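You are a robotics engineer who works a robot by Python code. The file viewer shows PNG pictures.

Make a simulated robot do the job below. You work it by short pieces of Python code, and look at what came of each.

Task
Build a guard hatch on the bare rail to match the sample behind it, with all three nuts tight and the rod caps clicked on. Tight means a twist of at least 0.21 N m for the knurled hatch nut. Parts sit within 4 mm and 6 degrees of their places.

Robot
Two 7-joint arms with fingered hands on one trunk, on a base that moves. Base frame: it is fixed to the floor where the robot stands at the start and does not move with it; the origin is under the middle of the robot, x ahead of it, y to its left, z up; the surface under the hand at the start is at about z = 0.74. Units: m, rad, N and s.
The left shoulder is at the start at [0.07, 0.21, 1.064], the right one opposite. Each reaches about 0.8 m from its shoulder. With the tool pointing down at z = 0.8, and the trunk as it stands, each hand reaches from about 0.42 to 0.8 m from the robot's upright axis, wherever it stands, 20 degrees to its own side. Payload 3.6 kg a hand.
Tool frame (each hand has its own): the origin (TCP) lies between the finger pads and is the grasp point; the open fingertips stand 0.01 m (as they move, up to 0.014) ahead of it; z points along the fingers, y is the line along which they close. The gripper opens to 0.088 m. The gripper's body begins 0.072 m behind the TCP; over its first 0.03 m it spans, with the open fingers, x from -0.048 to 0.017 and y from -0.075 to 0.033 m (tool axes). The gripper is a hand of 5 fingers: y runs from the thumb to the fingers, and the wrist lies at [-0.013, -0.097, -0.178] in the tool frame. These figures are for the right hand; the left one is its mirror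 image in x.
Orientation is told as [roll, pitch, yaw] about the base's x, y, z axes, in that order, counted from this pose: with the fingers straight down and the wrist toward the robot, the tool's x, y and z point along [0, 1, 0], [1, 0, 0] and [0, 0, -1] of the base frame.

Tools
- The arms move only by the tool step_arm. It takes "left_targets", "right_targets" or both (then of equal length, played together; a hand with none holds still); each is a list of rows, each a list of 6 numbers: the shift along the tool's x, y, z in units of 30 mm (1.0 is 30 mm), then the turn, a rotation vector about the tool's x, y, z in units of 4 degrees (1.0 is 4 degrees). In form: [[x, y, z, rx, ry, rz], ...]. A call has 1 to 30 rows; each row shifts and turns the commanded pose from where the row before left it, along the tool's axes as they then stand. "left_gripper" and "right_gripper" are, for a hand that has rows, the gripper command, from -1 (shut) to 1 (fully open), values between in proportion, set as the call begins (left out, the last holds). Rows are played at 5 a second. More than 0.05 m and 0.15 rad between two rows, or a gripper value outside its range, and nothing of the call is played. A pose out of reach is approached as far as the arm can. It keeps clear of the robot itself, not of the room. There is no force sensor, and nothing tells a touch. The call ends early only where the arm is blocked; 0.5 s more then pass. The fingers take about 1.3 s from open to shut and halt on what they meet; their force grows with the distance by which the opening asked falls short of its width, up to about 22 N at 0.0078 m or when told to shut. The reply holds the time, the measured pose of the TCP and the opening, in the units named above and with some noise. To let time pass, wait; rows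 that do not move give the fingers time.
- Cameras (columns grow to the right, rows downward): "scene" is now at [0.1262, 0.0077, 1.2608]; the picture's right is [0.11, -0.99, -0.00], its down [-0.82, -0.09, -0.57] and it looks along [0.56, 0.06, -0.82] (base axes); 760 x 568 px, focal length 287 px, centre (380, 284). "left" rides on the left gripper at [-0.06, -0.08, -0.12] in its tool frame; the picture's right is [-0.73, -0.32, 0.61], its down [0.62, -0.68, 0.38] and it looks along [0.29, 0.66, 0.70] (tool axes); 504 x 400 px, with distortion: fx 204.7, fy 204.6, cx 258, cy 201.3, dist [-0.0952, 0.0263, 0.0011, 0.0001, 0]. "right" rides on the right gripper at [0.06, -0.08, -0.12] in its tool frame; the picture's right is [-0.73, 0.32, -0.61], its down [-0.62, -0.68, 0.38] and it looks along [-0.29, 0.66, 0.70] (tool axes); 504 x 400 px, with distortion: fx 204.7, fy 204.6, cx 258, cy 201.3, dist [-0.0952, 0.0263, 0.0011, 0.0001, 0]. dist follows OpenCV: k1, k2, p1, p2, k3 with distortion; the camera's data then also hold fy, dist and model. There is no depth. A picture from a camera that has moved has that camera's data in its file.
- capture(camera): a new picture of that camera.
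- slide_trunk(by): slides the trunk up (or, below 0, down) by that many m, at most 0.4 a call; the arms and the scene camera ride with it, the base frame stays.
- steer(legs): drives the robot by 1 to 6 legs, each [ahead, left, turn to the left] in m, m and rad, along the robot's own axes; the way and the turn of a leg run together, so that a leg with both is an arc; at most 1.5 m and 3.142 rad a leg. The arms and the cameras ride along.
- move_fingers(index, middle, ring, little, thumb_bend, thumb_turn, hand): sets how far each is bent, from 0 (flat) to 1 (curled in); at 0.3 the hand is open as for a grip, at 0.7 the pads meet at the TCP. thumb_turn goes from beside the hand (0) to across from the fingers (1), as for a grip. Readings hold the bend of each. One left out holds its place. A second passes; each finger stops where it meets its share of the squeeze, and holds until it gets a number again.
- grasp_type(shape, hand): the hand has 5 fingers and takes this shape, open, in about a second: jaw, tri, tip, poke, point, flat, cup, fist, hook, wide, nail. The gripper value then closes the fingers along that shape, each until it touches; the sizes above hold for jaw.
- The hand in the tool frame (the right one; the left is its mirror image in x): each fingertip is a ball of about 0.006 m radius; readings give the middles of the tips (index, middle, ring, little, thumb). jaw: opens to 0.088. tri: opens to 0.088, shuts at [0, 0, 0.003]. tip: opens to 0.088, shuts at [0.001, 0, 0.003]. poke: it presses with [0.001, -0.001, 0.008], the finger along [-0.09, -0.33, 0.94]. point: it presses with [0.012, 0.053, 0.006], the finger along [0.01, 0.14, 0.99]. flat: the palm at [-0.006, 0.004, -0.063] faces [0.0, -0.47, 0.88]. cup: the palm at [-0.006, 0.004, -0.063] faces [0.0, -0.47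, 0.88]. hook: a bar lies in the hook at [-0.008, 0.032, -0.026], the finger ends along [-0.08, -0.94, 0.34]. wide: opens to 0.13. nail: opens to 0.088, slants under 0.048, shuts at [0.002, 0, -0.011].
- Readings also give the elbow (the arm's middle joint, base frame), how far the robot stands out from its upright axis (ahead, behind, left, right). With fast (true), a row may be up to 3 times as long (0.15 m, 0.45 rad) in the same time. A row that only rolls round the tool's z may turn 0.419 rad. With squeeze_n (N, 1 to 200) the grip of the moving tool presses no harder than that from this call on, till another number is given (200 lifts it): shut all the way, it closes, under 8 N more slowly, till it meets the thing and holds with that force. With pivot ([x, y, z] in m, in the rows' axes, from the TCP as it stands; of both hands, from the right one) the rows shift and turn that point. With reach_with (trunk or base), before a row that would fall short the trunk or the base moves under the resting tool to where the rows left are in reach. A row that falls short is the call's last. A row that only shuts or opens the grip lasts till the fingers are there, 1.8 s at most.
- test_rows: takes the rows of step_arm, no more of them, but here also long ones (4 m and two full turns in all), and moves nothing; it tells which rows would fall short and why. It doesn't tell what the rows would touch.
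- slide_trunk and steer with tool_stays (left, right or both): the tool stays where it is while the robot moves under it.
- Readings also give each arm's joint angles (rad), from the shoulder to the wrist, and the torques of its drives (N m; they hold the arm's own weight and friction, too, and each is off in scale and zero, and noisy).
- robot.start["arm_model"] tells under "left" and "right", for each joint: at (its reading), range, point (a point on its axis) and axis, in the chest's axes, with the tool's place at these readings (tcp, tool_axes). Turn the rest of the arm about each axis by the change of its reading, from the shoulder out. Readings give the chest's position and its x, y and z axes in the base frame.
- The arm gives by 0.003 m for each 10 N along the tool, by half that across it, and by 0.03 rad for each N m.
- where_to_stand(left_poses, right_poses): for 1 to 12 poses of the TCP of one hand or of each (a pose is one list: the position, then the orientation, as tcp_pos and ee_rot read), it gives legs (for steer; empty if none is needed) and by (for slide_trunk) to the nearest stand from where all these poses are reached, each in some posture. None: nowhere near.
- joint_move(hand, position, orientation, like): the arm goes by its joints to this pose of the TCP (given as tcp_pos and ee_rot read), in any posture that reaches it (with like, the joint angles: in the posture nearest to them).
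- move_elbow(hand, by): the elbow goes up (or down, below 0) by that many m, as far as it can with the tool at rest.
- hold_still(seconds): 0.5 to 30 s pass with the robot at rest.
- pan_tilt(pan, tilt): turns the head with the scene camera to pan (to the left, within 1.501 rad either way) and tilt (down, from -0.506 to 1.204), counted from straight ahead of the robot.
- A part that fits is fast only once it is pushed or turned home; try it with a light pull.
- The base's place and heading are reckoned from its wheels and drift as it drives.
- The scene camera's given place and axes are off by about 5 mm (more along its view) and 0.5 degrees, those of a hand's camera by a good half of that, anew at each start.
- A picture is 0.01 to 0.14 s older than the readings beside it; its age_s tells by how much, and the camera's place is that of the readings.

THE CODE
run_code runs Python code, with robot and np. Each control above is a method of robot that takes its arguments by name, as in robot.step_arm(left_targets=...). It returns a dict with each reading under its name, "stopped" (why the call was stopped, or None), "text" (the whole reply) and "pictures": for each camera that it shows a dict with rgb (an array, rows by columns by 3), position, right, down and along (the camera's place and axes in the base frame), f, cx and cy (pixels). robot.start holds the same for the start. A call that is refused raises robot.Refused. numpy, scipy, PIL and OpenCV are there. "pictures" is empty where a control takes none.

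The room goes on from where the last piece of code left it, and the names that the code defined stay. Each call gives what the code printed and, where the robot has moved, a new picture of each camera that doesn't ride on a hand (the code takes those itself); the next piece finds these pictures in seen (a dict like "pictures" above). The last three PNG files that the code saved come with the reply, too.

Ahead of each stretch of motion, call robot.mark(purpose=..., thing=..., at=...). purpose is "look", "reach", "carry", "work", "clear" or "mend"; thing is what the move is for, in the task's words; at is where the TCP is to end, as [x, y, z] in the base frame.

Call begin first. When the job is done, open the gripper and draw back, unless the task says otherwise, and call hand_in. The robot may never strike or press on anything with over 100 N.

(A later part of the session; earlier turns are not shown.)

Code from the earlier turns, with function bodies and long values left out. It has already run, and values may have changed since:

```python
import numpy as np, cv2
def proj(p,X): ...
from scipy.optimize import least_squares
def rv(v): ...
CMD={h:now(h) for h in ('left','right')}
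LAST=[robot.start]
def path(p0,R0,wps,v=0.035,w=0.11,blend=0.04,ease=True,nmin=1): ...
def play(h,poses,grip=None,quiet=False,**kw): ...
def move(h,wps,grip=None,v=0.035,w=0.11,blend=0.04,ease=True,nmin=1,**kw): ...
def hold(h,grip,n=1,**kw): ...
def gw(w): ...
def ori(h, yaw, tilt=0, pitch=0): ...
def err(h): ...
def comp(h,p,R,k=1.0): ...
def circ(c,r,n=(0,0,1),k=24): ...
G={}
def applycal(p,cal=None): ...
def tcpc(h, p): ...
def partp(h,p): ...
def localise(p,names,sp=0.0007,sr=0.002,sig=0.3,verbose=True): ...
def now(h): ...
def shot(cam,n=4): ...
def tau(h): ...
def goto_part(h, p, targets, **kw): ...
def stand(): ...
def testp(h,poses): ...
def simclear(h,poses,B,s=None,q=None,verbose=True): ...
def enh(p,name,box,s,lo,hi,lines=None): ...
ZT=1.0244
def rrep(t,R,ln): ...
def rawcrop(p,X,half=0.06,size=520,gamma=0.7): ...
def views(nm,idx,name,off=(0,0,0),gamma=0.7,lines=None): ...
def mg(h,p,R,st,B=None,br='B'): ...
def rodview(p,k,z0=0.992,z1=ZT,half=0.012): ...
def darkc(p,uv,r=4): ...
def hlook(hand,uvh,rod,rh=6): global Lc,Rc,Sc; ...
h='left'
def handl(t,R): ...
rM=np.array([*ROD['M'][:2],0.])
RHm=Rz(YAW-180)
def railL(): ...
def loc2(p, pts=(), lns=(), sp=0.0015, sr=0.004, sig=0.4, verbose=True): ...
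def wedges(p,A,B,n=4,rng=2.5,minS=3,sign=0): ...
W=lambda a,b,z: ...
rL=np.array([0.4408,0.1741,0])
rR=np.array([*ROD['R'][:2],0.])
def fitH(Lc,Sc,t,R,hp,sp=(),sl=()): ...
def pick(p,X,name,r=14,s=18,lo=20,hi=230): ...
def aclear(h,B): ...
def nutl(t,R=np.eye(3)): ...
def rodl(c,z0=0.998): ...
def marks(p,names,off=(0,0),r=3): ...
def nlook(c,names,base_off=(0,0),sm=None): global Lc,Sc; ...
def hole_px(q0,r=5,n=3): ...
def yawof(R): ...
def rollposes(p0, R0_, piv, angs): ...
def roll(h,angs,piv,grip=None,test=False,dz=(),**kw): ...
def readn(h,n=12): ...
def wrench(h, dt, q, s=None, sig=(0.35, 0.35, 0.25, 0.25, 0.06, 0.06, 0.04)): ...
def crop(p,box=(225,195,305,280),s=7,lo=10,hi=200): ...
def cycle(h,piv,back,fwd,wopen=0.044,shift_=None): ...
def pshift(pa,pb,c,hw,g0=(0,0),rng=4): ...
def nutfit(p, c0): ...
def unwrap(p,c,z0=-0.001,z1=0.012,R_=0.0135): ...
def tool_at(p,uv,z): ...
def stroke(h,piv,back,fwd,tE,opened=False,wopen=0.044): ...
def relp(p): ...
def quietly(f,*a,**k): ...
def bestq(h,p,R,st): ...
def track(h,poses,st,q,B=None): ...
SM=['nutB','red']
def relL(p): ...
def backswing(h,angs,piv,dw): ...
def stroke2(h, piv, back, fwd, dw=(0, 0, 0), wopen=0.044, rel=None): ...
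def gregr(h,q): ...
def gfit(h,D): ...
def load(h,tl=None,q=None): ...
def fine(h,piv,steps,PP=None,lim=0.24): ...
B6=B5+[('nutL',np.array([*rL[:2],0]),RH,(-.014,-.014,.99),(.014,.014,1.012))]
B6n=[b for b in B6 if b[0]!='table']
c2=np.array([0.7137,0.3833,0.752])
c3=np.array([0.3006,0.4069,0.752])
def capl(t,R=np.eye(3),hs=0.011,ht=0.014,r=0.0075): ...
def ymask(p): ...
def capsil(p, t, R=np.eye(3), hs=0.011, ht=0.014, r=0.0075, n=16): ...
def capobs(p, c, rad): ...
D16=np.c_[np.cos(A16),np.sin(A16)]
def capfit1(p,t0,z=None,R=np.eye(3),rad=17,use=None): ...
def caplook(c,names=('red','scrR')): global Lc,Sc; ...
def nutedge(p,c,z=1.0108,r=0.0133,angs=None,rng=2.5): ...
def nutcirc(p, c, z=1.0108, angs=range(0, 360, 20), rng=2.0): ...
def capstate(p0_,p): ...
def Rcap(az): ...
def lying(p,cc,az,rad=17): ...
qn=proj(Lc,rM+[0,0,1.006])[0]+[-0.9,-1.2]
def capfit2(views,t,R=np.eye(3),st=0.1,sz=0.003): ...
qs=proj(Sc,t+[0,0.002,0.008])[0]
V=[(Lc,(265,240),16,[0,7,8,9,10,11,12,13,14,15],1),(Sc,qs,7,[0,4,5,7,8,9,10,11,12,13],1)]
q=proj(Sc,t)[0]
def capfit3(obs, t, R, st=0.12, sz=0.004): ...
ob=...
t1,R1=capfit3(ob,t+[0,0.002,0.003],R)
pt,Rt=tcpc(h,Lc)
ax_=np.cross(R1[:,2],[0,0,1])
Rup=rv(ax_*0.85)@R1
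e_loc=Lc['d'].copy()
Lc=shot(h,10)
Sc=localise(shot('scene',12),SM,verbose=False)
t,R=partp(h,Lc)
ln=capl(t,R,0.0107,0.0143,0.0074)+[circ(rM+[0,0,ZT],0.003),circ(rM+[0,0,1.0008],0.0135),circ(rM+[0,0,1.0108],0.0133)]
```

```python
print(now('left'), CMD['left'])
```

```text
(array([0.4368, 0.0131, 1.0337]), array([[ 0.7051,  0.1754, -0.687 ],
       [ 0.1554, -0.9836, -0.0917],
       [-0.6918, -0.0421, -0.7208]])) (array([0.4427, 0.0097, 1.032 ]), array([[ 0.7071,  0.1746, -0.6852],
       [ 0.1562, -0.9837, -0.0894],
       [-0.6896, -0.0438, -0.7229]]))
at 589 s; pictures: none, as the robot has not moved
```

```python
t,R=caplook(rM)
print(t,R)
```

```text
red [321.  339.2] [-0.  -0.2]
scrR [257.  235.8] [-1.2 -3.1]
loc2 left [-0.   0.1 -0. ] [ 0.01 -0.   -0.  ] res [0. 0.]
part [0.434  0.0144 1.029 ] [   0.43   -0.78 -169.94]
[  -0.2    0.3 1029. ]
[0.434  0.0144 1.029 ] [[-0.9845  0.1748  0.0122]
 [-0.1747 -0.9846  0.0097]
 [ 0.0137  0.0075  0.9999]]
at 589 s; pictures: l.png, s.png
```

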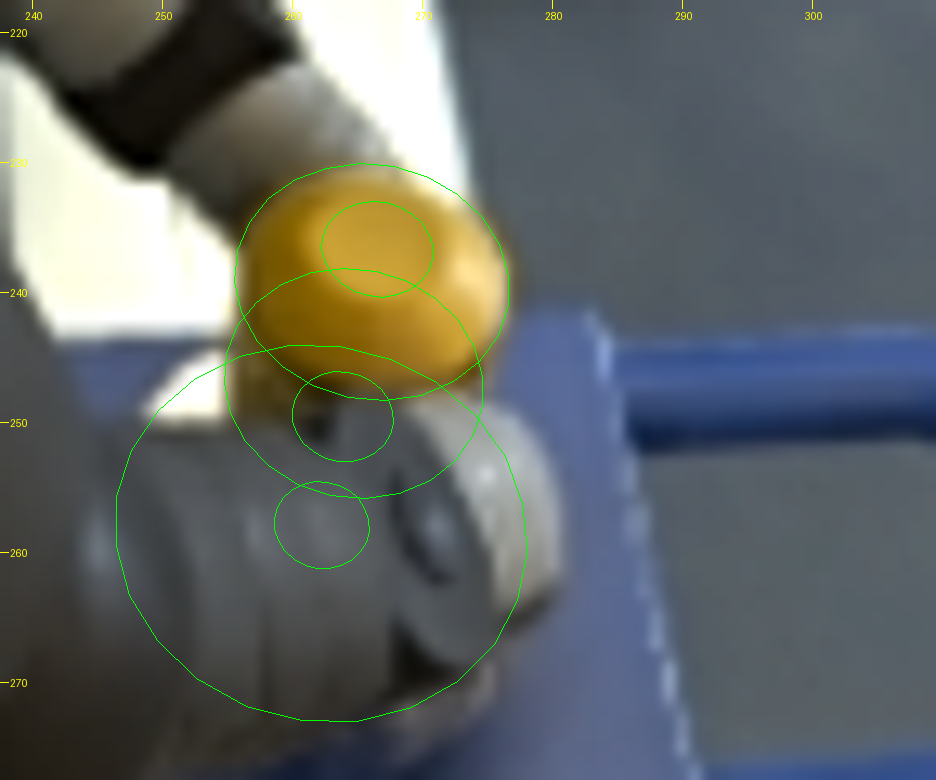

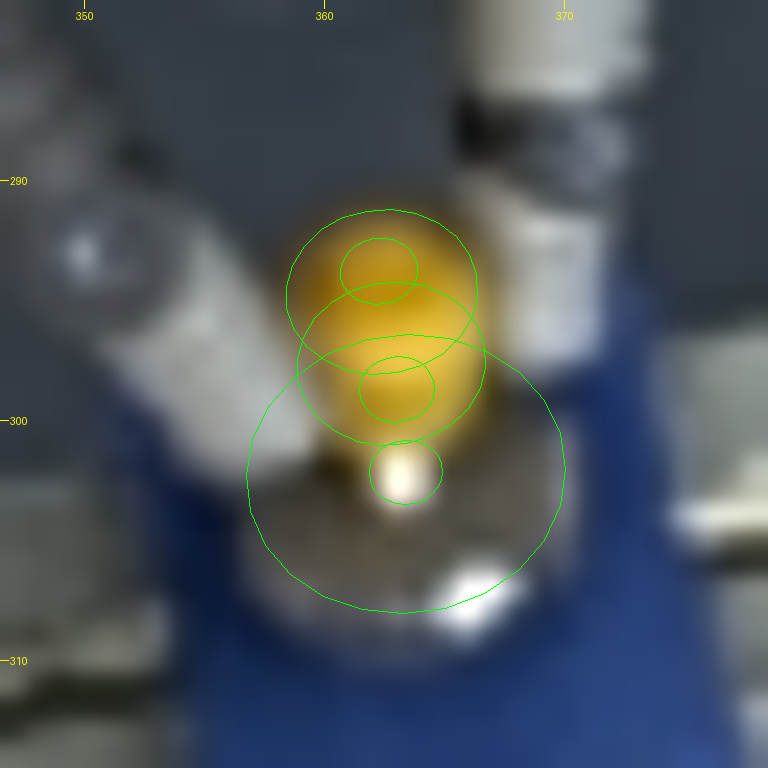

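```python
robot.mark(purpose='carry',thing='rod cap onto the middle rod',at=[0.437,0.0125,1.024])
p0,R0=CMD[h]
t0=tau(h).copy()
d=np.array([0.0005,-0.0006,0])
r=play(h,[(p0+d+[0,0,-0.002],R0),(p0+d+[0,0,-0.005],R0),(p0+d+[0,0,-0.0075],R0),(p0+d+[0,0,-0.0095],R0)])
wrench(h,tau(h)-t0,LAST[0][h+'_joint angles'])
t,R=caplook(rM)
```

```text
left t=590.5 stop: None p [0.4371 0.0132 1.0238] err mm [-6.   4.1  1.3] rot err deg [-0.11  0.13  0.  ] w 0.0085 bend [0.66, 0.98, 0.99, 1.0, 0.64, 1.0]
    q [0.85, 1.206, -1.253, 1.986, 2.072, -0.792, -0.175] tau [8.16, 5.32, 4.88, 0.63, 0.32, 0.35, -0.04] elbow [0.4767, 0.4045, 1.225] chest z 1.3071
F [1.5 0.9 0.5] M [-0.064 -0.053  0.088] sd Mz 0.069 res [-0.09  0.54 -0.38 -0.05  0.06  0.04 -0.02]
red [323.1 338. ] [0.2 0.7]
scrR [257.4 233.4] [-1.8 -0.5]
loc2 left [-0.5 -0.5 -0.8] [-0.01  0.03 -0.04] res [-0.4 -0.4  1.4  0.6]
part [0.4337 0.0138 1.0183] [   0.44   -0.79 -170.02]
[  -0.4   -0.4 1018.3]
at 590 s; pictures: scene, l.png, s.png
```

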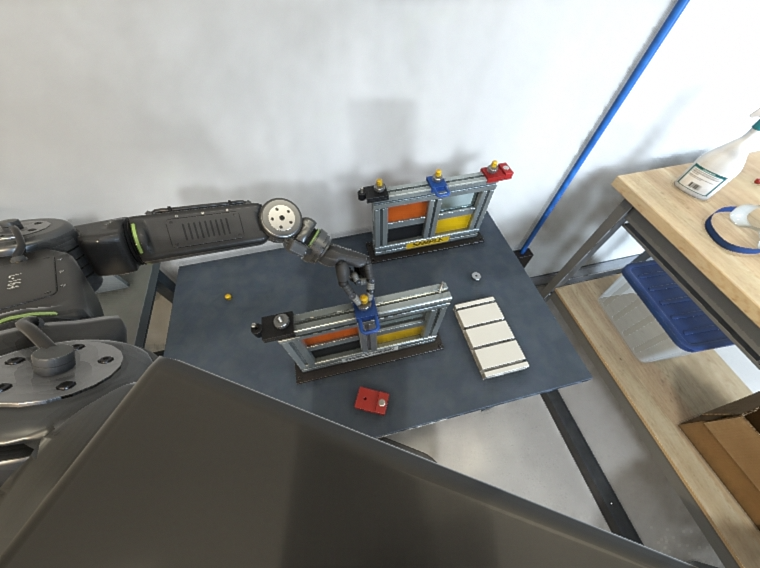

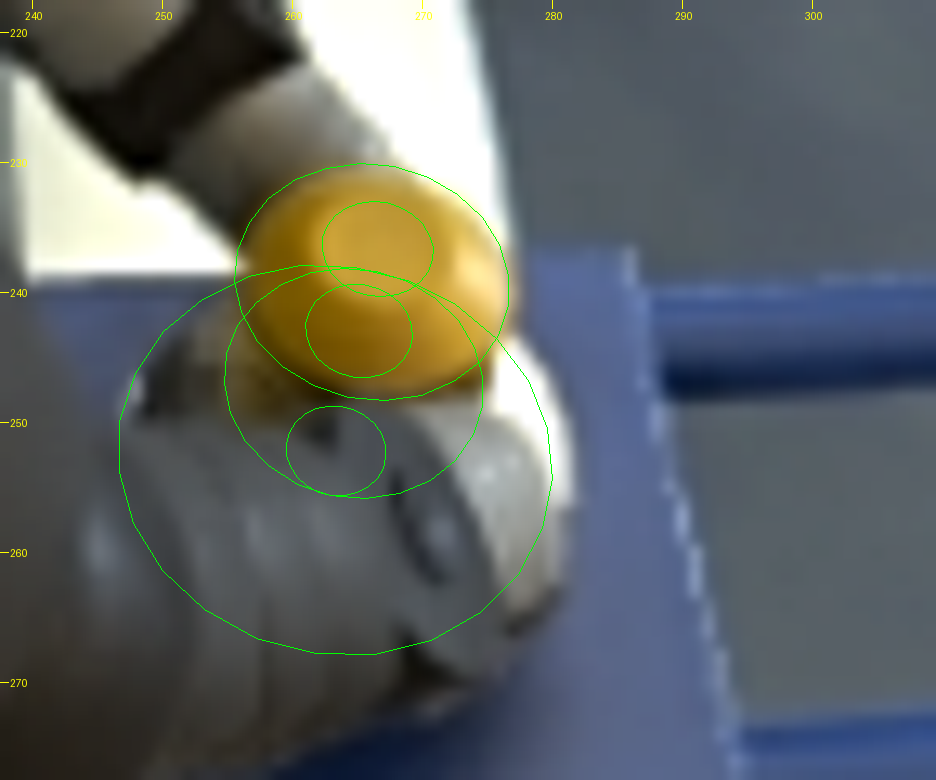

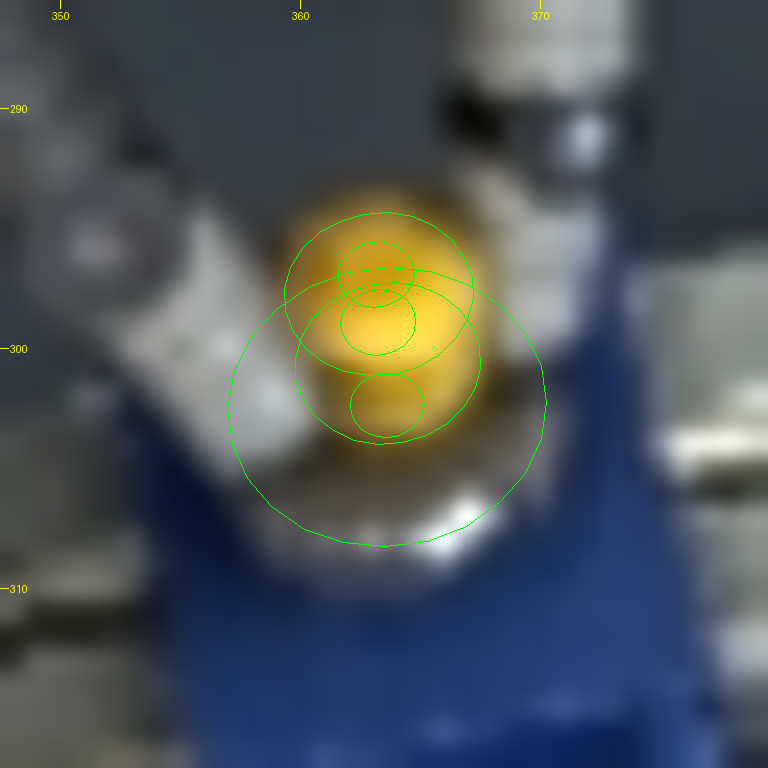

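```python
print(B6); print(c2,c3); print(stand())
Sc=localise(shot('scene',12),SM)
t=capfit1(Sc,np.array([c2[0],c2[1],0.741]),rad=7); print(t)
q=proj(Sc,t)[0]; enh(Sc,'s.png',(q[0]-14,q[1]-14,q[0]+14,q[1]+12),24,15,220,lines=capl(t,np.eye(3)))
```

```text
[('postL', array([0.441 , 0.1735, 0.    ]), array([[ 0.9991,  0.0434,  0.    ],
       [-0.0434,  0.9991, -0.    ],
       [-0.    ,  0.    ,  1.    ]]), (-0.02, -0.02, 0.74), (0.02, 0.02, 0.95)), ('rodL', array([0.441 , 0.1735, 0.    ]), array([[ 0.9991,  0.0434,  0.    ],
       [-0.0434,  0.9991, -0.    ],
       [-0.    ,  0.    ,  1.    ]]), (-0.003, -0.003, 0.95), (0.003, 0.003, 1.025)), ('postM', array([0.4341, 0.0142, 0.    ]), array([[ 0.9991,  0.0434,  0.    ],
       [-0.0434,  0.9991, -0.    ],
       [-0.    ,  0.    ,  1.    ]]), (-0.02, -0.02, 0.74), (0.02, 0.02, 0.95)), ('rodM', array([0.4341, 0.0142, 0.    ]), array([[ 0.9991,  0.0434,  0.    ],
       [-0.0434,  0.9991, -0.    ],
       [-0.    ,  0.    ,  1.    ]]), (-0.003, -0.003, 0.95), (0.003, 0.003, 1.025)), ('postR', array([ 0.4272, -0.1452,  0.    ]), array([[ 0.9991,  0.0434,  0.    ],
       [-0.0434,  0.9991, -0.    ],
       [-0.    ,  0.    ,  1.    ]]), (-0.02, -0.02, 0.74), (0.02, 0.02, 0.95)), ('rodR', array([ 0.4272, -0.1452,  0.    ]), array([[ 0.9991,  0.0434,  0.    ],
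       [-0.0434,  0.9991, -0.    ],
       [-0.    ,  0.    ,  1.    ]]), (-0.003, -0.003, 0.95), (0.003, 0.003, 1.025)), ('rail', array([0.4341, 0.0142, 0.    ]), array([[ 0.9991,  0.0434,  0.    ],
       [-0.0434,  0.9991, -0.    ],
       [-0.    ,  0.    ,  1.    ]]), (-0.02, -0.18, 0.74), (0.02, 0.18, 0.79)), ('panels', array([0.4341, 0.0142, 0.    ]), array([[ 0.9991,  0.0434,  0.    ],
       [-0.0434,  0.9991, -0.    ],
       [-0.    ,  0.    ,  1.    ]]), (-0.01, -0.18, 0.74), (0.01, 0.18, 0.955)), ('top', array([0.4341, 0.0142, 0.    ]), array([[ 0.9991,  0.0434,  0.    ],
       [-0.0434,  0.9991, -0.    ],
       [-0.    ,  0.    ,  1.    ]]), (-0.025, -0.18, 0.95), (0.025, 0.18, 0.997)), ('rack', array([ 0.38 , -0.313,  0.   ]), array([[ 0.9991,  0.0434,  0.    ],
       [-0.0434,  0.9991, -0.    ],
       [-0.    ,  0.    ,  1.    ]]), (-0.11, -0.068, 0.74), (0.11, 0.068, 0.767)), ('sample', array([ 0.754, -0.268,  0.   ]), array([[ 0.9991,  0.0434,  0.    ],
       [-0.0434,  0.9991, -0.    ],
       [-0.    ,  0.    ,  1.    ]]), (-0.025, -0.235, 0.74), (0.025, 0.225, 1.035)), ('table', array([0., 0., 0.]), array([[1., 0., 0.],
       [0., 1., 0.],
       [0., 0., 1.]]), (0.22, -0.6, 0.6), (0.88, 0.56, 0.741)), ('wall', array([0.885, 0.   , 0.   ]), array([[ 0.9991,  0.0434,  0.    ],
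       [-0.0434,  0.9991, -0.    ],
       [-0.    ,  0.    ,  1.    ]]), (0, -2, 0), (1, 2, 3)), ('hinge', array([0.4341, 0.0142, 0.    ]), array([[ 0.9991,  0.0434,  0.    ],
       [-0.0434,  0.9991, -0.    ],
       [-0.    ,  0.    ,  1.    ]]), (-0.025, 0.14, 0.98), (0.025, 0.225, 1.017)), ('handle', array([0.4341, 0.0142, 0.    ]), array([[ 0.9991,  0.0434,  0.    ],
       [-0.0434,  0.9991, -0.    ],
       [-0.    ,  0.    ,  1.    ]]), (-0.062, -0.022, 0.98), (0.025, 0.022, 0.999)), ('nutM', array([0.4341, 0.0142, 0.    ]), array([[ 0.9991,  0.0434,  0.    ],
       [-0.0434,  0.9991, -0.    ],
       [-0.    ,  0.    ,  1.    ]]), (-0.014, -0.014, 0.99), (0.014, 0.014, 1.012)), ('nutL', array([0.4408, 0.1741, 0.    ]), array([[ 0.9991,  0.0434,  0.    ],
       [-0.0434,  0.9991, -0.    ],
       [-0.    ,  0.    ,  1.    ]]), (-0.014, -0.014, 0.99), (0.014, 0.014, 1.012))]
[0.7137 0.3833 0.752 ] [0.3006 0.4069 0.752 ]
(np.float64(0.047745765269956615), np.float64(0.10627885627873408), np.float64(-35.62991763286347), 0.24360000000000004)
loc scene 2 [ 0. -0.  0.] [-0.01 -0.01 -0.05] res [0.1 0.1]
res [0.4 0.4 0.4 0.3 0.4 0.4 0.1 0.1 0.3 0.4 0.6 0.4 0.4 0.3 0.1 0.3]
[0.7165 0.3849 0.741 ]
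at 590 s; pictures: s.png
```

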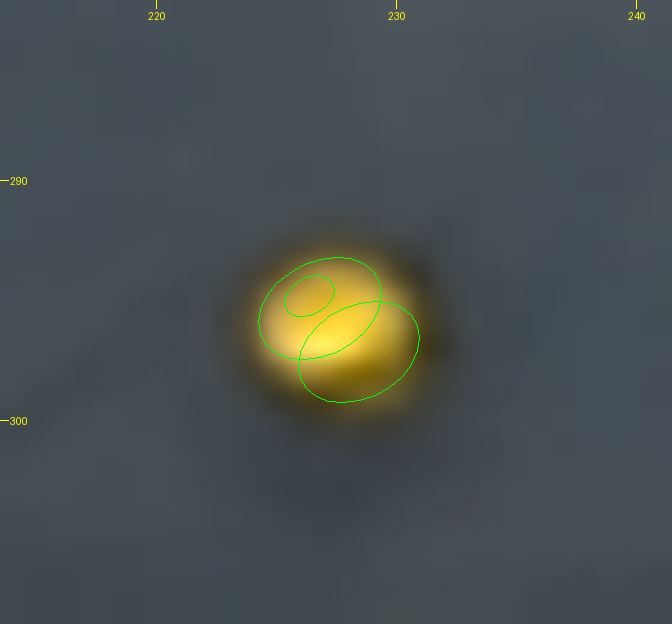

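```python
c2=np.array([0.7150,0.3841,0.7503])
p0,R0=CMD[h]; e0=err(h)[0]
for yw in (-12,-25,-40):
    Rc=ori(h,yw)
    wp=[(p0+[0.0,0.002,0.05],R0),(np.array([0.56,0.2,1.08]),ori(h,(-80+yw)/2,20)),(np.array([0.70,0.37,0.93]),Rc),(c2+[0.003,-0.002,0.045],Rc)]
    ps=path(p0,R0,wp,v=0.04,w=0.12)
    print(yw,len(ps),testp(h,ps+[(c2+[0,0,0.02],Rc),(c2,Rc)]))
    q=simclear(h,ps+[(c2+[0,0,0.02],Rc),(c2,Rc)],B6n)
    # onward to rod L
    for yl in (-60,-80,-100,-120,-140):
        Rl_=ori(h,yl); pl=rL+[0,0,1.04]
        ps2=path(c2,Rc,[(c2+[0,0,0.06],Rc),(np.array([0.62,0.32,1.02]),ori(h,(yw+yl)/2)),(pl+[0.01,0.01,0.04],Rl_),(pl,Rl_),(pl-[0,0,0.015],Rl_)],v=0.04,w=0.12)
        qq,M_,E_,C_=track(h,ps2,stand(),q,B6n); print('   ',yl,len(ps2),np.round(M_.min(),2),np.round(M_[-1],2),np.round(E_.max()*1000,1),np.round(C_[:-3].min()*1000),np.round(qq,2))
```

```text
-12 19 every row is in reach
[(0, 0.53, 57, 'palm/rodM'), (0, 0.48, 83, 'palm/rodM'), (0, 0.42, 105, 'palm/rodM'), (0, 0.38, 110, 'palm/hinge'), (0, 0.36, 112, 'palm/hinge'), (0, 0.35, 122, 'palm/hinge'), (0, 0.35, 133, 'palm/hinge'), (0, 0.37, 138, 'palm/hinge'), (0, 0.42, 141, 'palm/hinge'), (0, 0.49, 146, 'cam/hinge'), (0, 0.56, 134, 'cam/hinge'), (0, 0.65, 127, 'cam/hinge'), (0, 0.74, 127, 'cam/hinge'), (0, 0.84, 134, 'cam/hinge'), (0, 0.95, 140, 'cam/hinge'), (0, 1.01, 148, 'cam/hinge'), (0, 1.05, 153, 'palm/wall'), (0, 1.07, 149, 'palm/wall'), (0, 0.99, 147, 'palm/wall'), (0, 0.86, 150, 'palm/wall'), (0, 0.73, 149, 'elbow/hinge')] 
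 q [ 0.43  1.08 -1.39  0.76  0.35  0.09  1.47]
    -60 16 0.03 0.03 43.7 94.0 [-0.06  2.01 -0.81  2.48 -0.07 -0.27  1.59]
    -80 16 0.03 0.03 16.2 95.0 [ 0.    2.03 -0.82  2.48  0.62 -0.09  0.65]
    -100 17 0.05 0.09 0.2 95.0 [ 0.03  1.99 -0.76  2.42 -0.95  0.26  2.  ]
    -120 20 0.18 0.19 0.2 95.0 [ 0.98  1.74 -1.45  2.32 -1.17  0.82  1.94]
    -140 23 0.24 0.28 0.2 94.0 [ 0.91  1.63 -1.32  2.24 -1.12  1.06  1.68]
-25 19 every row is in reach
[(0, 0.53, 57, 'palm/rodM'), (0, 0.48, 82, 'palm/rodM'), (0, 0.43, 105, 'palm/rodM'), (0, 0.4, 111, 'palm/hinge'), (0, 0.39, 114, 'palm/hinge'), (0, 0.39, 125, 'palm/hinge'), (0, 0.4, 136, 'palm/hinge'), (0, 0.44, 141, 'palm/hinge'), (0, 0.5, 144, 'palm/hinge'), (0, 0.57, 148, 'cam/hinge'), (0, 0.65, 139, 'cam/hinge'), (0, 0.73, 135, 'cam/hinge'), (0, 0.82, 136, 'cam/hinge'), (0, 0.88, 143, 'cam/hinge'), (0, 0.96, 149, 'cam/hinge'), (0, 0.5, 155, 'palm/wall'), (0, 0.22, 150, 'palm/wall'), (0, 0.27, 146, 'palm/wall'), (0, 0.37, 144, 'palm/wall'), (0, 0.44, 147, 'palm/wall'), (0, 0.49, 124, 'upper/hinge')] 
 q [ 0.21  0.94 -0.67  0.57  2.37 -0.4  -1.23]
    -60 16 0.03 0.03 43.8 94.0 [-0.61  2.41 -0.57  2.48  2.15  0.59 -0.4 ]
    -80 16 0.03 0.03 16.3 95.0 [-0.38  2.27 -0.63  2.48  1.87  0.29 -0.49]
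    -100 16 0.03 0.09 0.2 95.0 [ 0.6   1.85 -1.2   2.42  1.84 -0.48 -0.85]
    -120 18 0.03 0.19 0.9 95.0 [ 0.89  1.74 -1.37  2.32  1.98 -0.8  -1.21]
    -140 21 0.03 0.23 0.2 94.0 [-0.8   1.44  0.47  2.24  1.94 -1.19 -1.4 ]
-40 19 every row is in reach
[(0, 0.53, 57, 'palm/rodM'), (0, 0.48, 82, 'palm/rodM'), (0, 0.44, 105, 'palm/rodM'), (0, 0.43, 112, 'palm/hinge'), (0, 0.42, 115, 'palm/hinge'), (0, 0.43, 126, 'palm/hinge'), (0, 0.46, 138, 'palm/hinge'), (0, 0.5, 143, 'palm/hinge'), (0, 0.57, 146, 'palm/hinge'), (0, 0.64, 153, 'palm/hinge'), (0, 0.62, 149, 'cam/hinge'), (0, 0.59, 148, 'cam/hinge'), (0, 0.52, 152, 'cam/hinge'), (0, 0.41, 160, 'cam/hinge'), (0, 0.16, 158, 'palm/wall'), (0, 0.03, 151, 'palm/wall'), (0, 0.04, 147, 'palm/wall'), (0, 0.14, 143, 'palm/wall'), (0, 0.24, 141, 'palm/wall'), (0, 0.35, 124, 'upper/hinge'), (12, 0.04, 74, 'upper/hinge')] 
 q [ 0.47  0.78 -0.57  0.07  2.32 -0.8  -1.72]
    -60 16 0.03 0.03 349.3 70.0 [ 0.93  0.67 -1.71  0.06  2.83 -1.38 -1.47]
    -80 16 0.03 0.03 337.7 73.0 [ 0.93  0.6  -1.77  0.06  2.83 -1.38 -1.69]
    -100 16 0.03 0.03 333.6 77.0 [ 0.94  0.52 -1.87  0.06  2.83 -1.38 -1.9 ]
    -120 16 0.03 0.03 336.4 81.0 [ 0.95  0.44 -1.99  0.06  2.83 -1.38 -2.1 ]
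    -140 19 0.03 0.03 343.5 72.0 [ 0.94  0.37 -2.14  0.06  2.83 -1.38 -2.32]
at 590 s; pictures: scene
```

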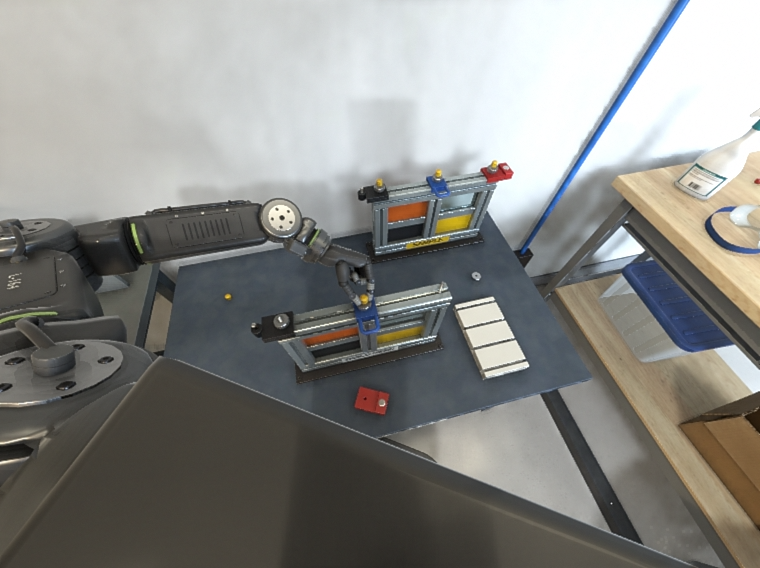

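```python
robot.mark(purpose='clear',thing='rod cap on the middle rod',at=[0.437,0.015,1.07])
r=hold(h,gw(0.030),n=2)
Lc=shot(h,6); enh(Lc,'l.png',(228,200,320,278),10,10,200)
print(LAST[0]['left_fingertips'] if 'left_fingertips' in LAST[0] else [k for k in LAST[0] if k.startswith('left')])
```

```text
left t=592.0 stop: None p [0.4371 0.0125 1.022 ] err mm [-6.1  3.3 -0.5] rot err deg [-0.07  0.01  0.06] w 0.0274 bend [0.55, 0.93, 0.95, 0.96, 0.57, 1.0]
    q [0.85, 1.206, -1.255, 1.986, 2.073, -0.792, -0.176] tau [8.15, 5.29, 5.42, 0.97, 0.41, 0.22, 0.06] elbow [0.4767, 0.4045, 1.225] chest z 1.3071
[[-0.0001, 0.0202, 0.0042], [0.0072, -0.003, -0.0408], [0.0206, -0.0069, -0.047], [0.0297, -0.0066, -0.0517], [-0.0002, -0.0223, 0.0032]]
at 592 s; pictures: scene, l.png
```

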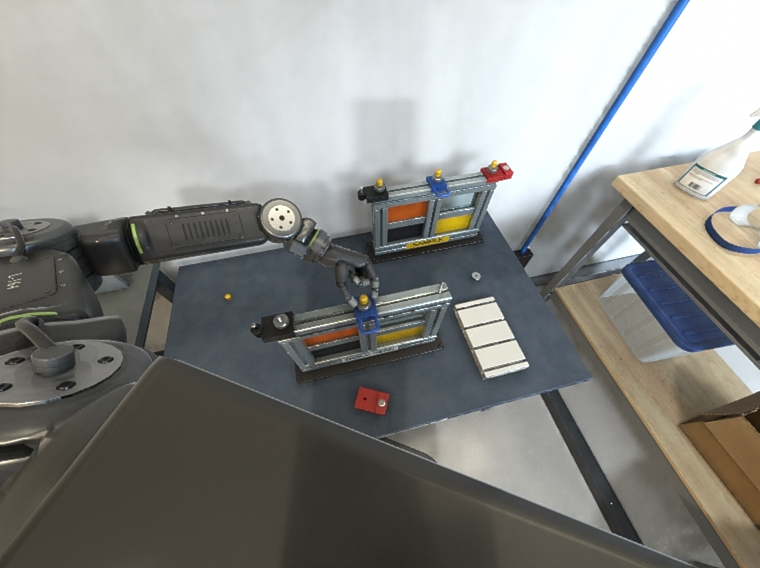

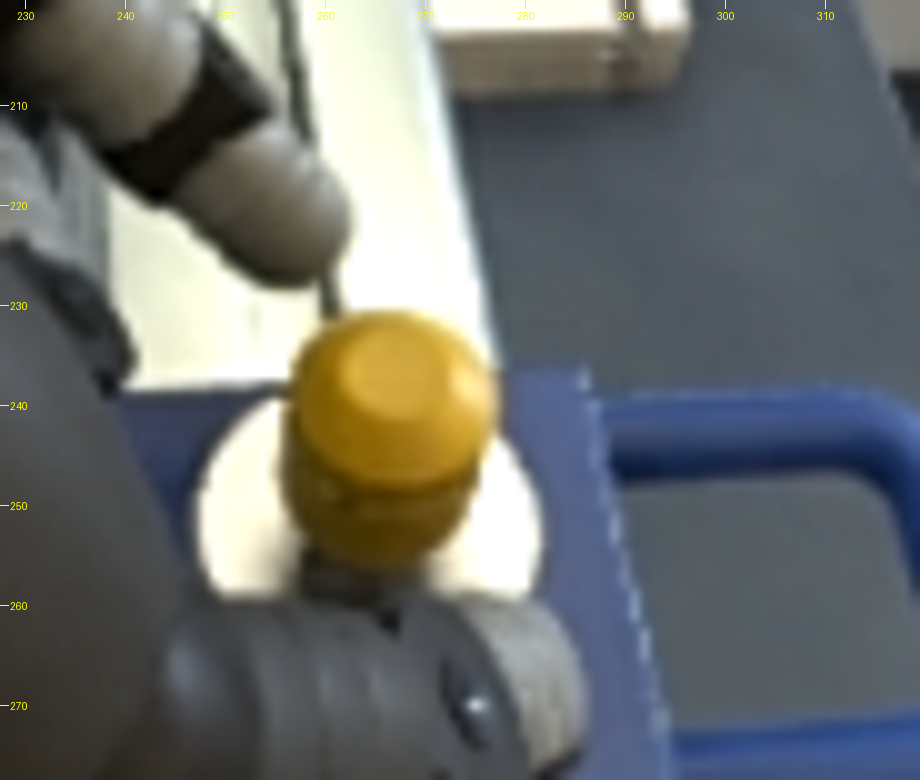

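```python
Lrel=Lc
robot.mark(purpose='reach',thing='second rod cap',at=[0.715,0.384,0.751])
p0,R0=CMD[h]; Rc=ori(h,-12)
wp=[(p0+[0.0,0.002,0.05],R0),(np.array([0.56,0.2,1.08]),ori(h,-46,20)),(np.array([0.70,0.37,0.93]),Rc),(c2+[0.003,-0.002,0.035],Rc)]
r=move(h,wp,v=0.04,w=0.12)
Lc=shot(h,8); Sc=localise(shot('scene',10),SM)
t0=np.array([c2[0],c2[1],0.741])
q=proj(Lc,t0)[0]; enh(Lc,'l.png',(q[0]-40,q[1]-40,q[0]+40,q[1]+30),11,10,200,lines=capl(t0,np.eye(3)))
q=proj(Sc,t0)[0]; enh(Sc,'s.png',(q[0]-24,q[1]-24,q[0]+24,q[1]+16),16,15,220,lines=capl(t0,np.eye(3)))
print(tcpc(h,Lc))
```

```text
left t=596.5 stop: None p [0.7117 0.3872 0.7853] err mm [-6.3  5.1  0. ] rot err deg [-0.06  0.07 -0.31] w 0.0275 bend [0.55, 0.93, 0.95, 0.96, 0.57, 1.0]
    q [0.403, 1.239, -1.335, 1.014, 0.283, -0.005, 1.538] tau [4.99, 11.4, 3.48, -1.73, 0.03, -0.07, 0.04] elbow [0.435, 0.4374, 1.193] chest z 1.3057
loc scene 2 [ 0. -0.  0.] [-0.01 -0.   -0.05] res [0.1 0.1]
(array([0.7117, 0.3872, 0.7853]), array([[ 0.2131,  0.977 , -0.0013],
       [ 0.977 , -0.2131, -0.0011],
       [-0.0013, -0.001 , -1.    ]]))
at 597 s; pictures: scene, l.png, s.png
```

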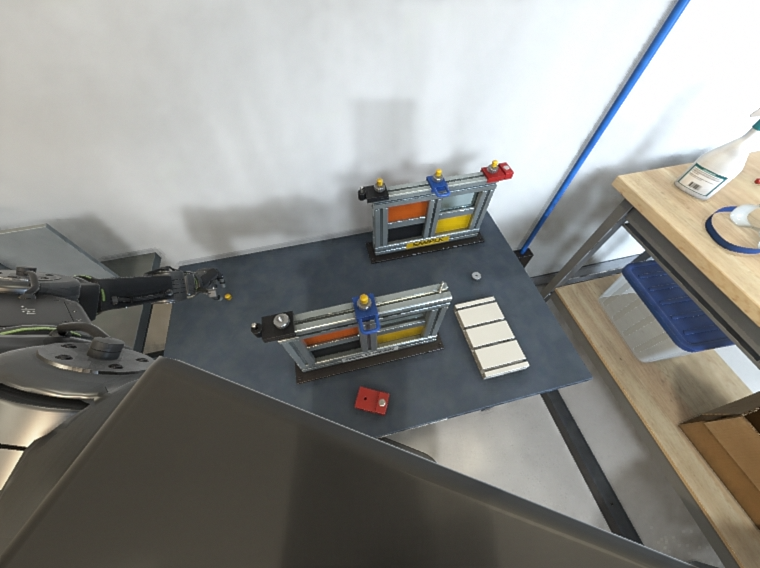

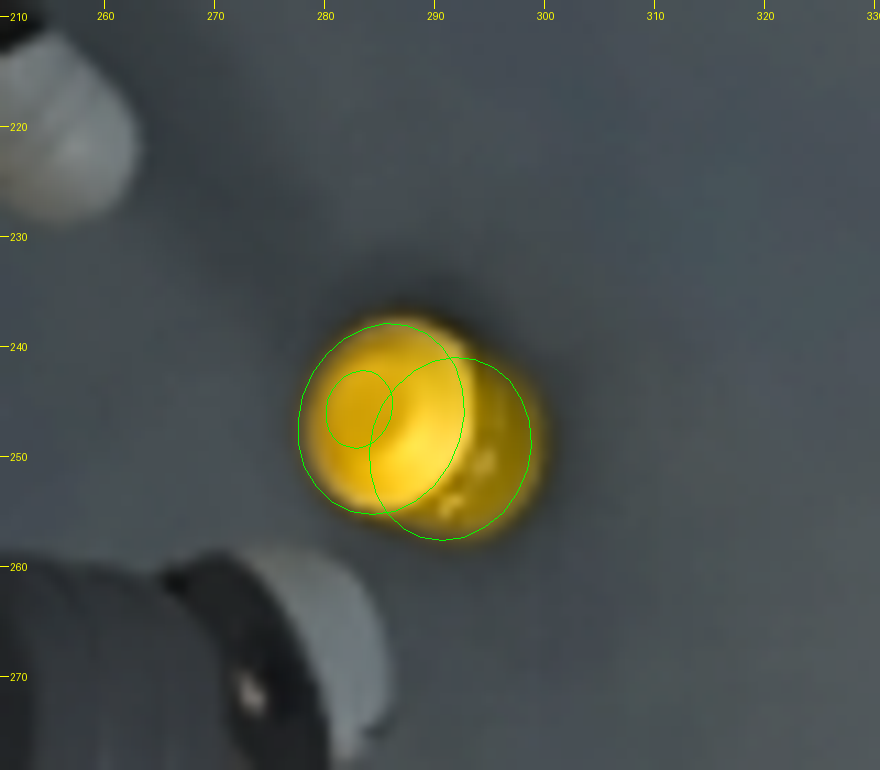

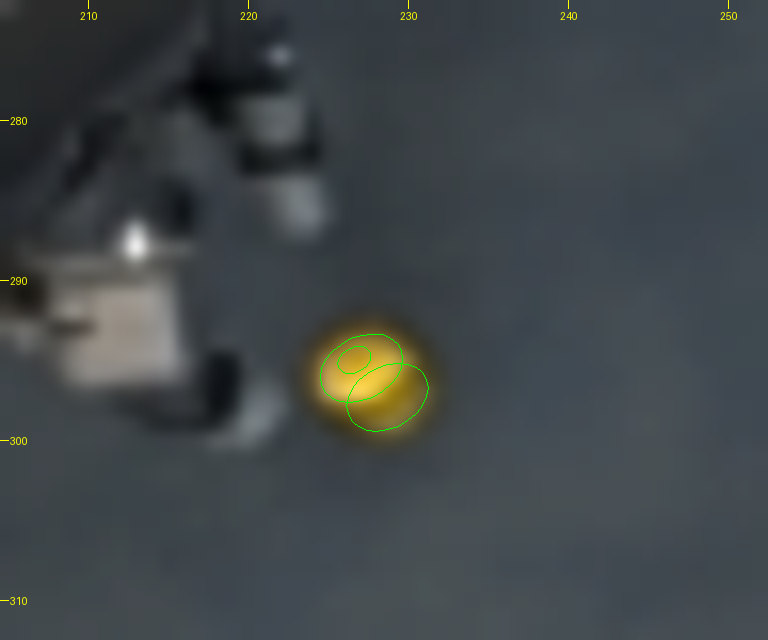

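```python
t2=capfit1(Lc,t0,rad=17); print(t2)
tgt=np.array([t2[0],t2[1],0.7512])-Rc@np.array([-0.0005,-0.0008,0])
pc,Rcc=comp(h,tgt,Rc)
r=move(h,[(pc+[0,0,0.016],Rcc),(pc,Rcc)],v=0.012,w=0.1,blend=0.008)
Lc=shot(h,8)
t3=capfit1(Lc,t2,rad=17,use=[0,1,2,9,10,11,12,13,14,15]); pt,Rt=tcpc(h,Lc); print(t3,pt,np.round(Rt.T@(t3-pt)*1000,1))
q=proj(Lc,t2)[0]; enh(Lc,'l.png',(q[0]-40,q[1]-40,q[0]+40,q[1]+30),11,10,200,lines=capl(t2,np.eye(3)))
```

```text
res [-0.1 -0.2 -0.1 -0.1  0.1 -0.1 -0.1 -0.2 -0.2  0.   0.2 -0.2 -0.3 -0.2  0.3  0. ]
[0.7143 0.3832 0.741 ]
left t=598.1 stop: None p [0.7163 0.384  0.7514] err mm [-5.2  5.5  0.2] rot err deg [-0.11  0.13 -0.18] w 0.0275 bend [0.55, 0.93, 0.95, 0.96, 0.57, 1.0]
    q [0.415, 1.096, -1.354, 0.799, 0.286, 0.066, 1.527] tau [5.43, 11.48, 2.81, -1.83, 0.07, -0.03, 0.02] elbow [0.4397, 0.409, 1.1557] chest z 1.3057
res [-0.1 -0.1 -0.1 -0.2  0.2 -0.1 -0.3 -0.1  0.3  0.1]
[0.7154 0.3835 0.741 ] [0.7163 0.384  0.7514] [-0.6 -0.7 10.4]
at 598 s; pictures: scene, l.png
```

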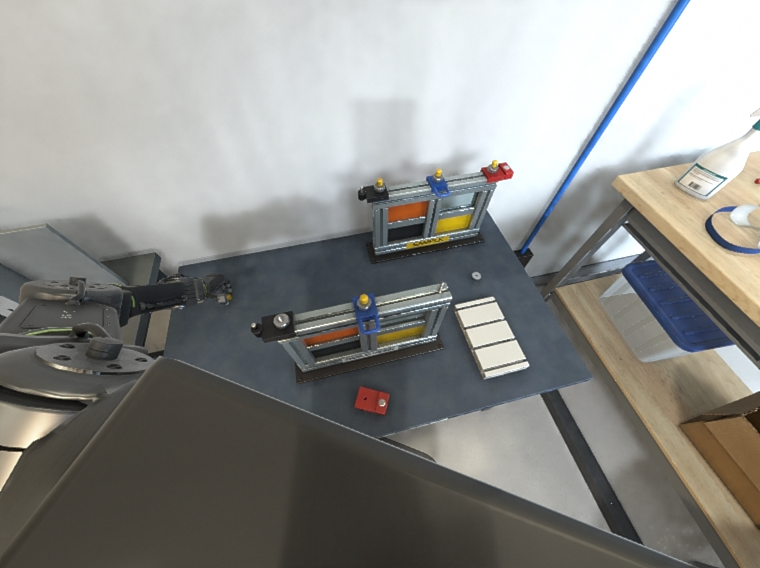

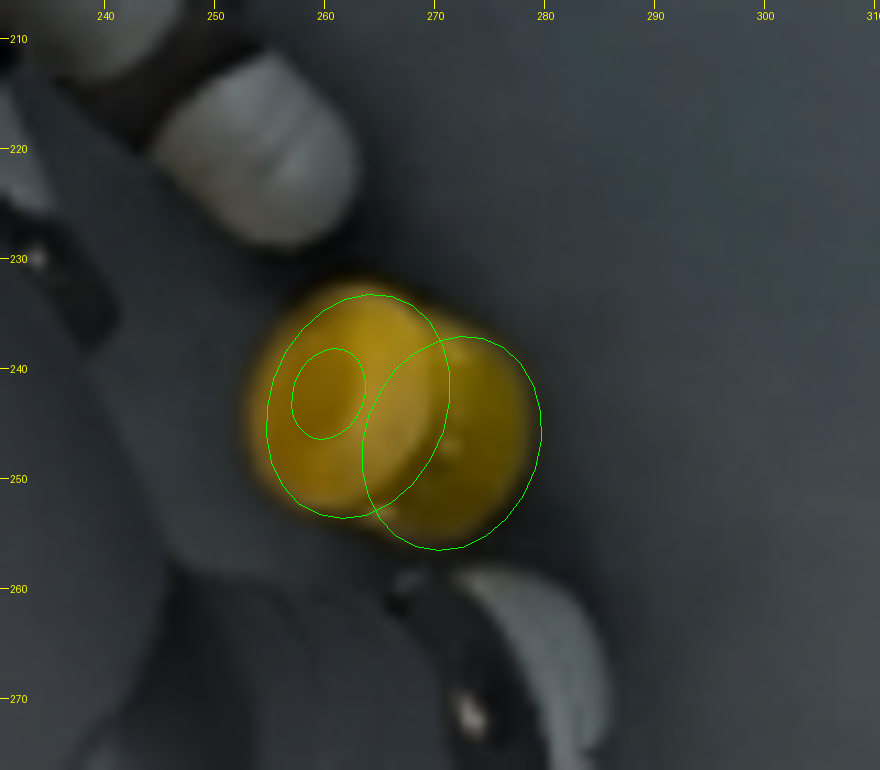

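```python
r=hold(h,-1,n=1,squeeze_n=5)
print(LAST[0]['left_fingertips'])
Lc=shot(h,8)
t4=capfit1(Lc,t3,rad=17,use=[0,1,2,9,10,11,12,13,14,15]); pt,Rt=tcpc(h,Lc); print(t4,pt,np.round(Rt.T@(t4-pt)*1000,1))
q=proj(Lc,t2)[0]; enh(Lc,'l.png',(q[0]-40,q[1]-40,q[0]+40,q[1]+30),11,10,160,lines=capl(t3,np.eye(3)))
```

```text
left t=599.6 stop: None p [0.7163 0.3841 0.7516] err mm [-5.2  5.6  0.4] rot err deg [-0.09  0.13 -0.18] w 0.0058 bend [0.65, 0.97, 0.98, 0.99, 0.65, 1.0]
    q [0.415, 1.098, -1.354, 0.803, 0.286, 0.065, 1.527] tau [5.76, 11.38, 2.64, -2.19, 0.14, 0.0, 0.09] elbow [0.4404, 0.4128, 1.1581] chest z 1.3057
[[-0.0009, 0.0088, 0.0039], [0.007, -0.0033, -0.0442], [0.0204, -0.0058, -0.0502], [0.0296, -0.0076, -0.0551], [-0.0001, -0.0134, 0.0031]]
res [-0.4 -0.   1.5 -0.1  0.1  0.3  0.  -0.1  0.3 -0.1]
[0.7151 0.3846 0.741 ] [0.7163 0.3841 0.7516] [ 0.3 -1.2 10.6]
at 600 s; pictures: scene, l.png
```

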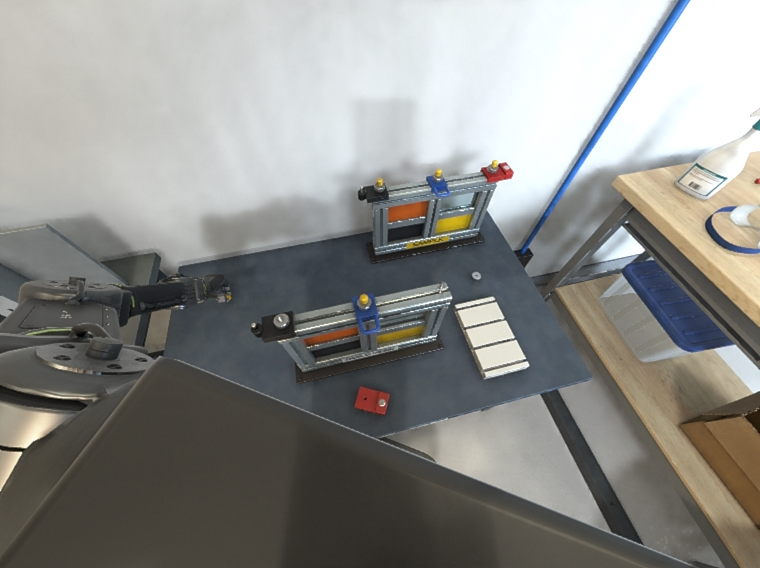

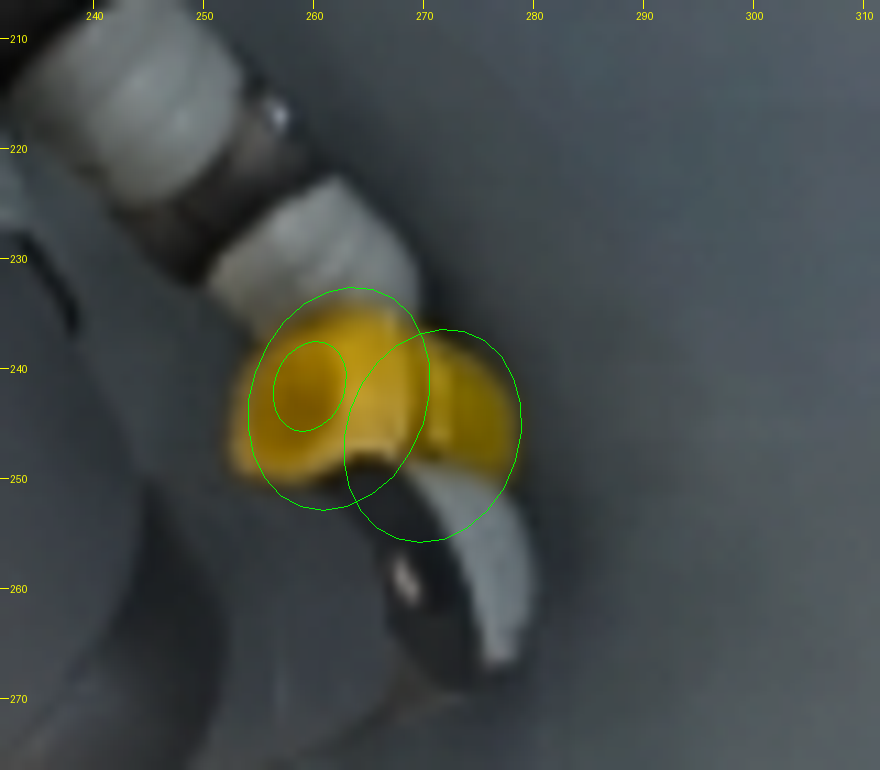

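```python
Lg=Lc
robot.mark(purpose='carry',thing='second rod cap to the left rod',at=[0.441,0.174,1.04])
p0,R0=CMD[h]
r=play(h,[(p0+[0,0,0.004],R0),(p0+[0,0,0.012],R0),(p0+[0,0,0.02],R0)])
print(LAST[0]['left_fingertips'])
Lc=shot(h,10); Sc=localise(shot('scene',12),SM)
a=crop(Lg,(240,215,295,275),9,10,160); b=crop(Lc,(240,215,295,275),9,10,160)
from PIL import Image
im=Image.new('RGB',(a.width*2+10,a.height)); im.paste(a,(0,0)); im.paste(b,(a.width+10,0)); im.save('l.png')
q=proj(Sc,t3+[0,0,0.02])[0]; enh(Sc,'s.png',(q[0]-24,q[1]-24,q[0]+24,q[1]+16),16,15,220,lines=capl(t3+[0,0,0.02],np.eye(3)))
```

```text
left t=600.7 stop: None p [0.715  0.3833 0.7705] err mm [-6.6  4.8 -0.7] rot err deg [-0.07  0.15 -0.08] w 0.0046 bend [0.65, 1.0, 1.0, 1.0, 0.66, 1.0]
    q [0.424, 1.178, -1.358, 0.934, 0.295, 0.01, 1.532] tau [6.04, 11.57, 2.87, -1.92, 0.15, 0.03, 0.11] elbow [0.4394, 0.4246, 1.1775] chest z 1.3057
[[-0.0009, 0.0088, 0.0039], [0.007, -0.0025, -0.0477], [0.0204, -0.0047, -0.0523], [0.0297, -0.0064, -0.0578], [-0.0001, -0.0134, 0.0031]]
loc scene 2 [ 0. -0.  0.] [-0.01 -0.   -0.07] res [0.1 0.1]
at 601 s; pictures: scene, l.png, s.png
```

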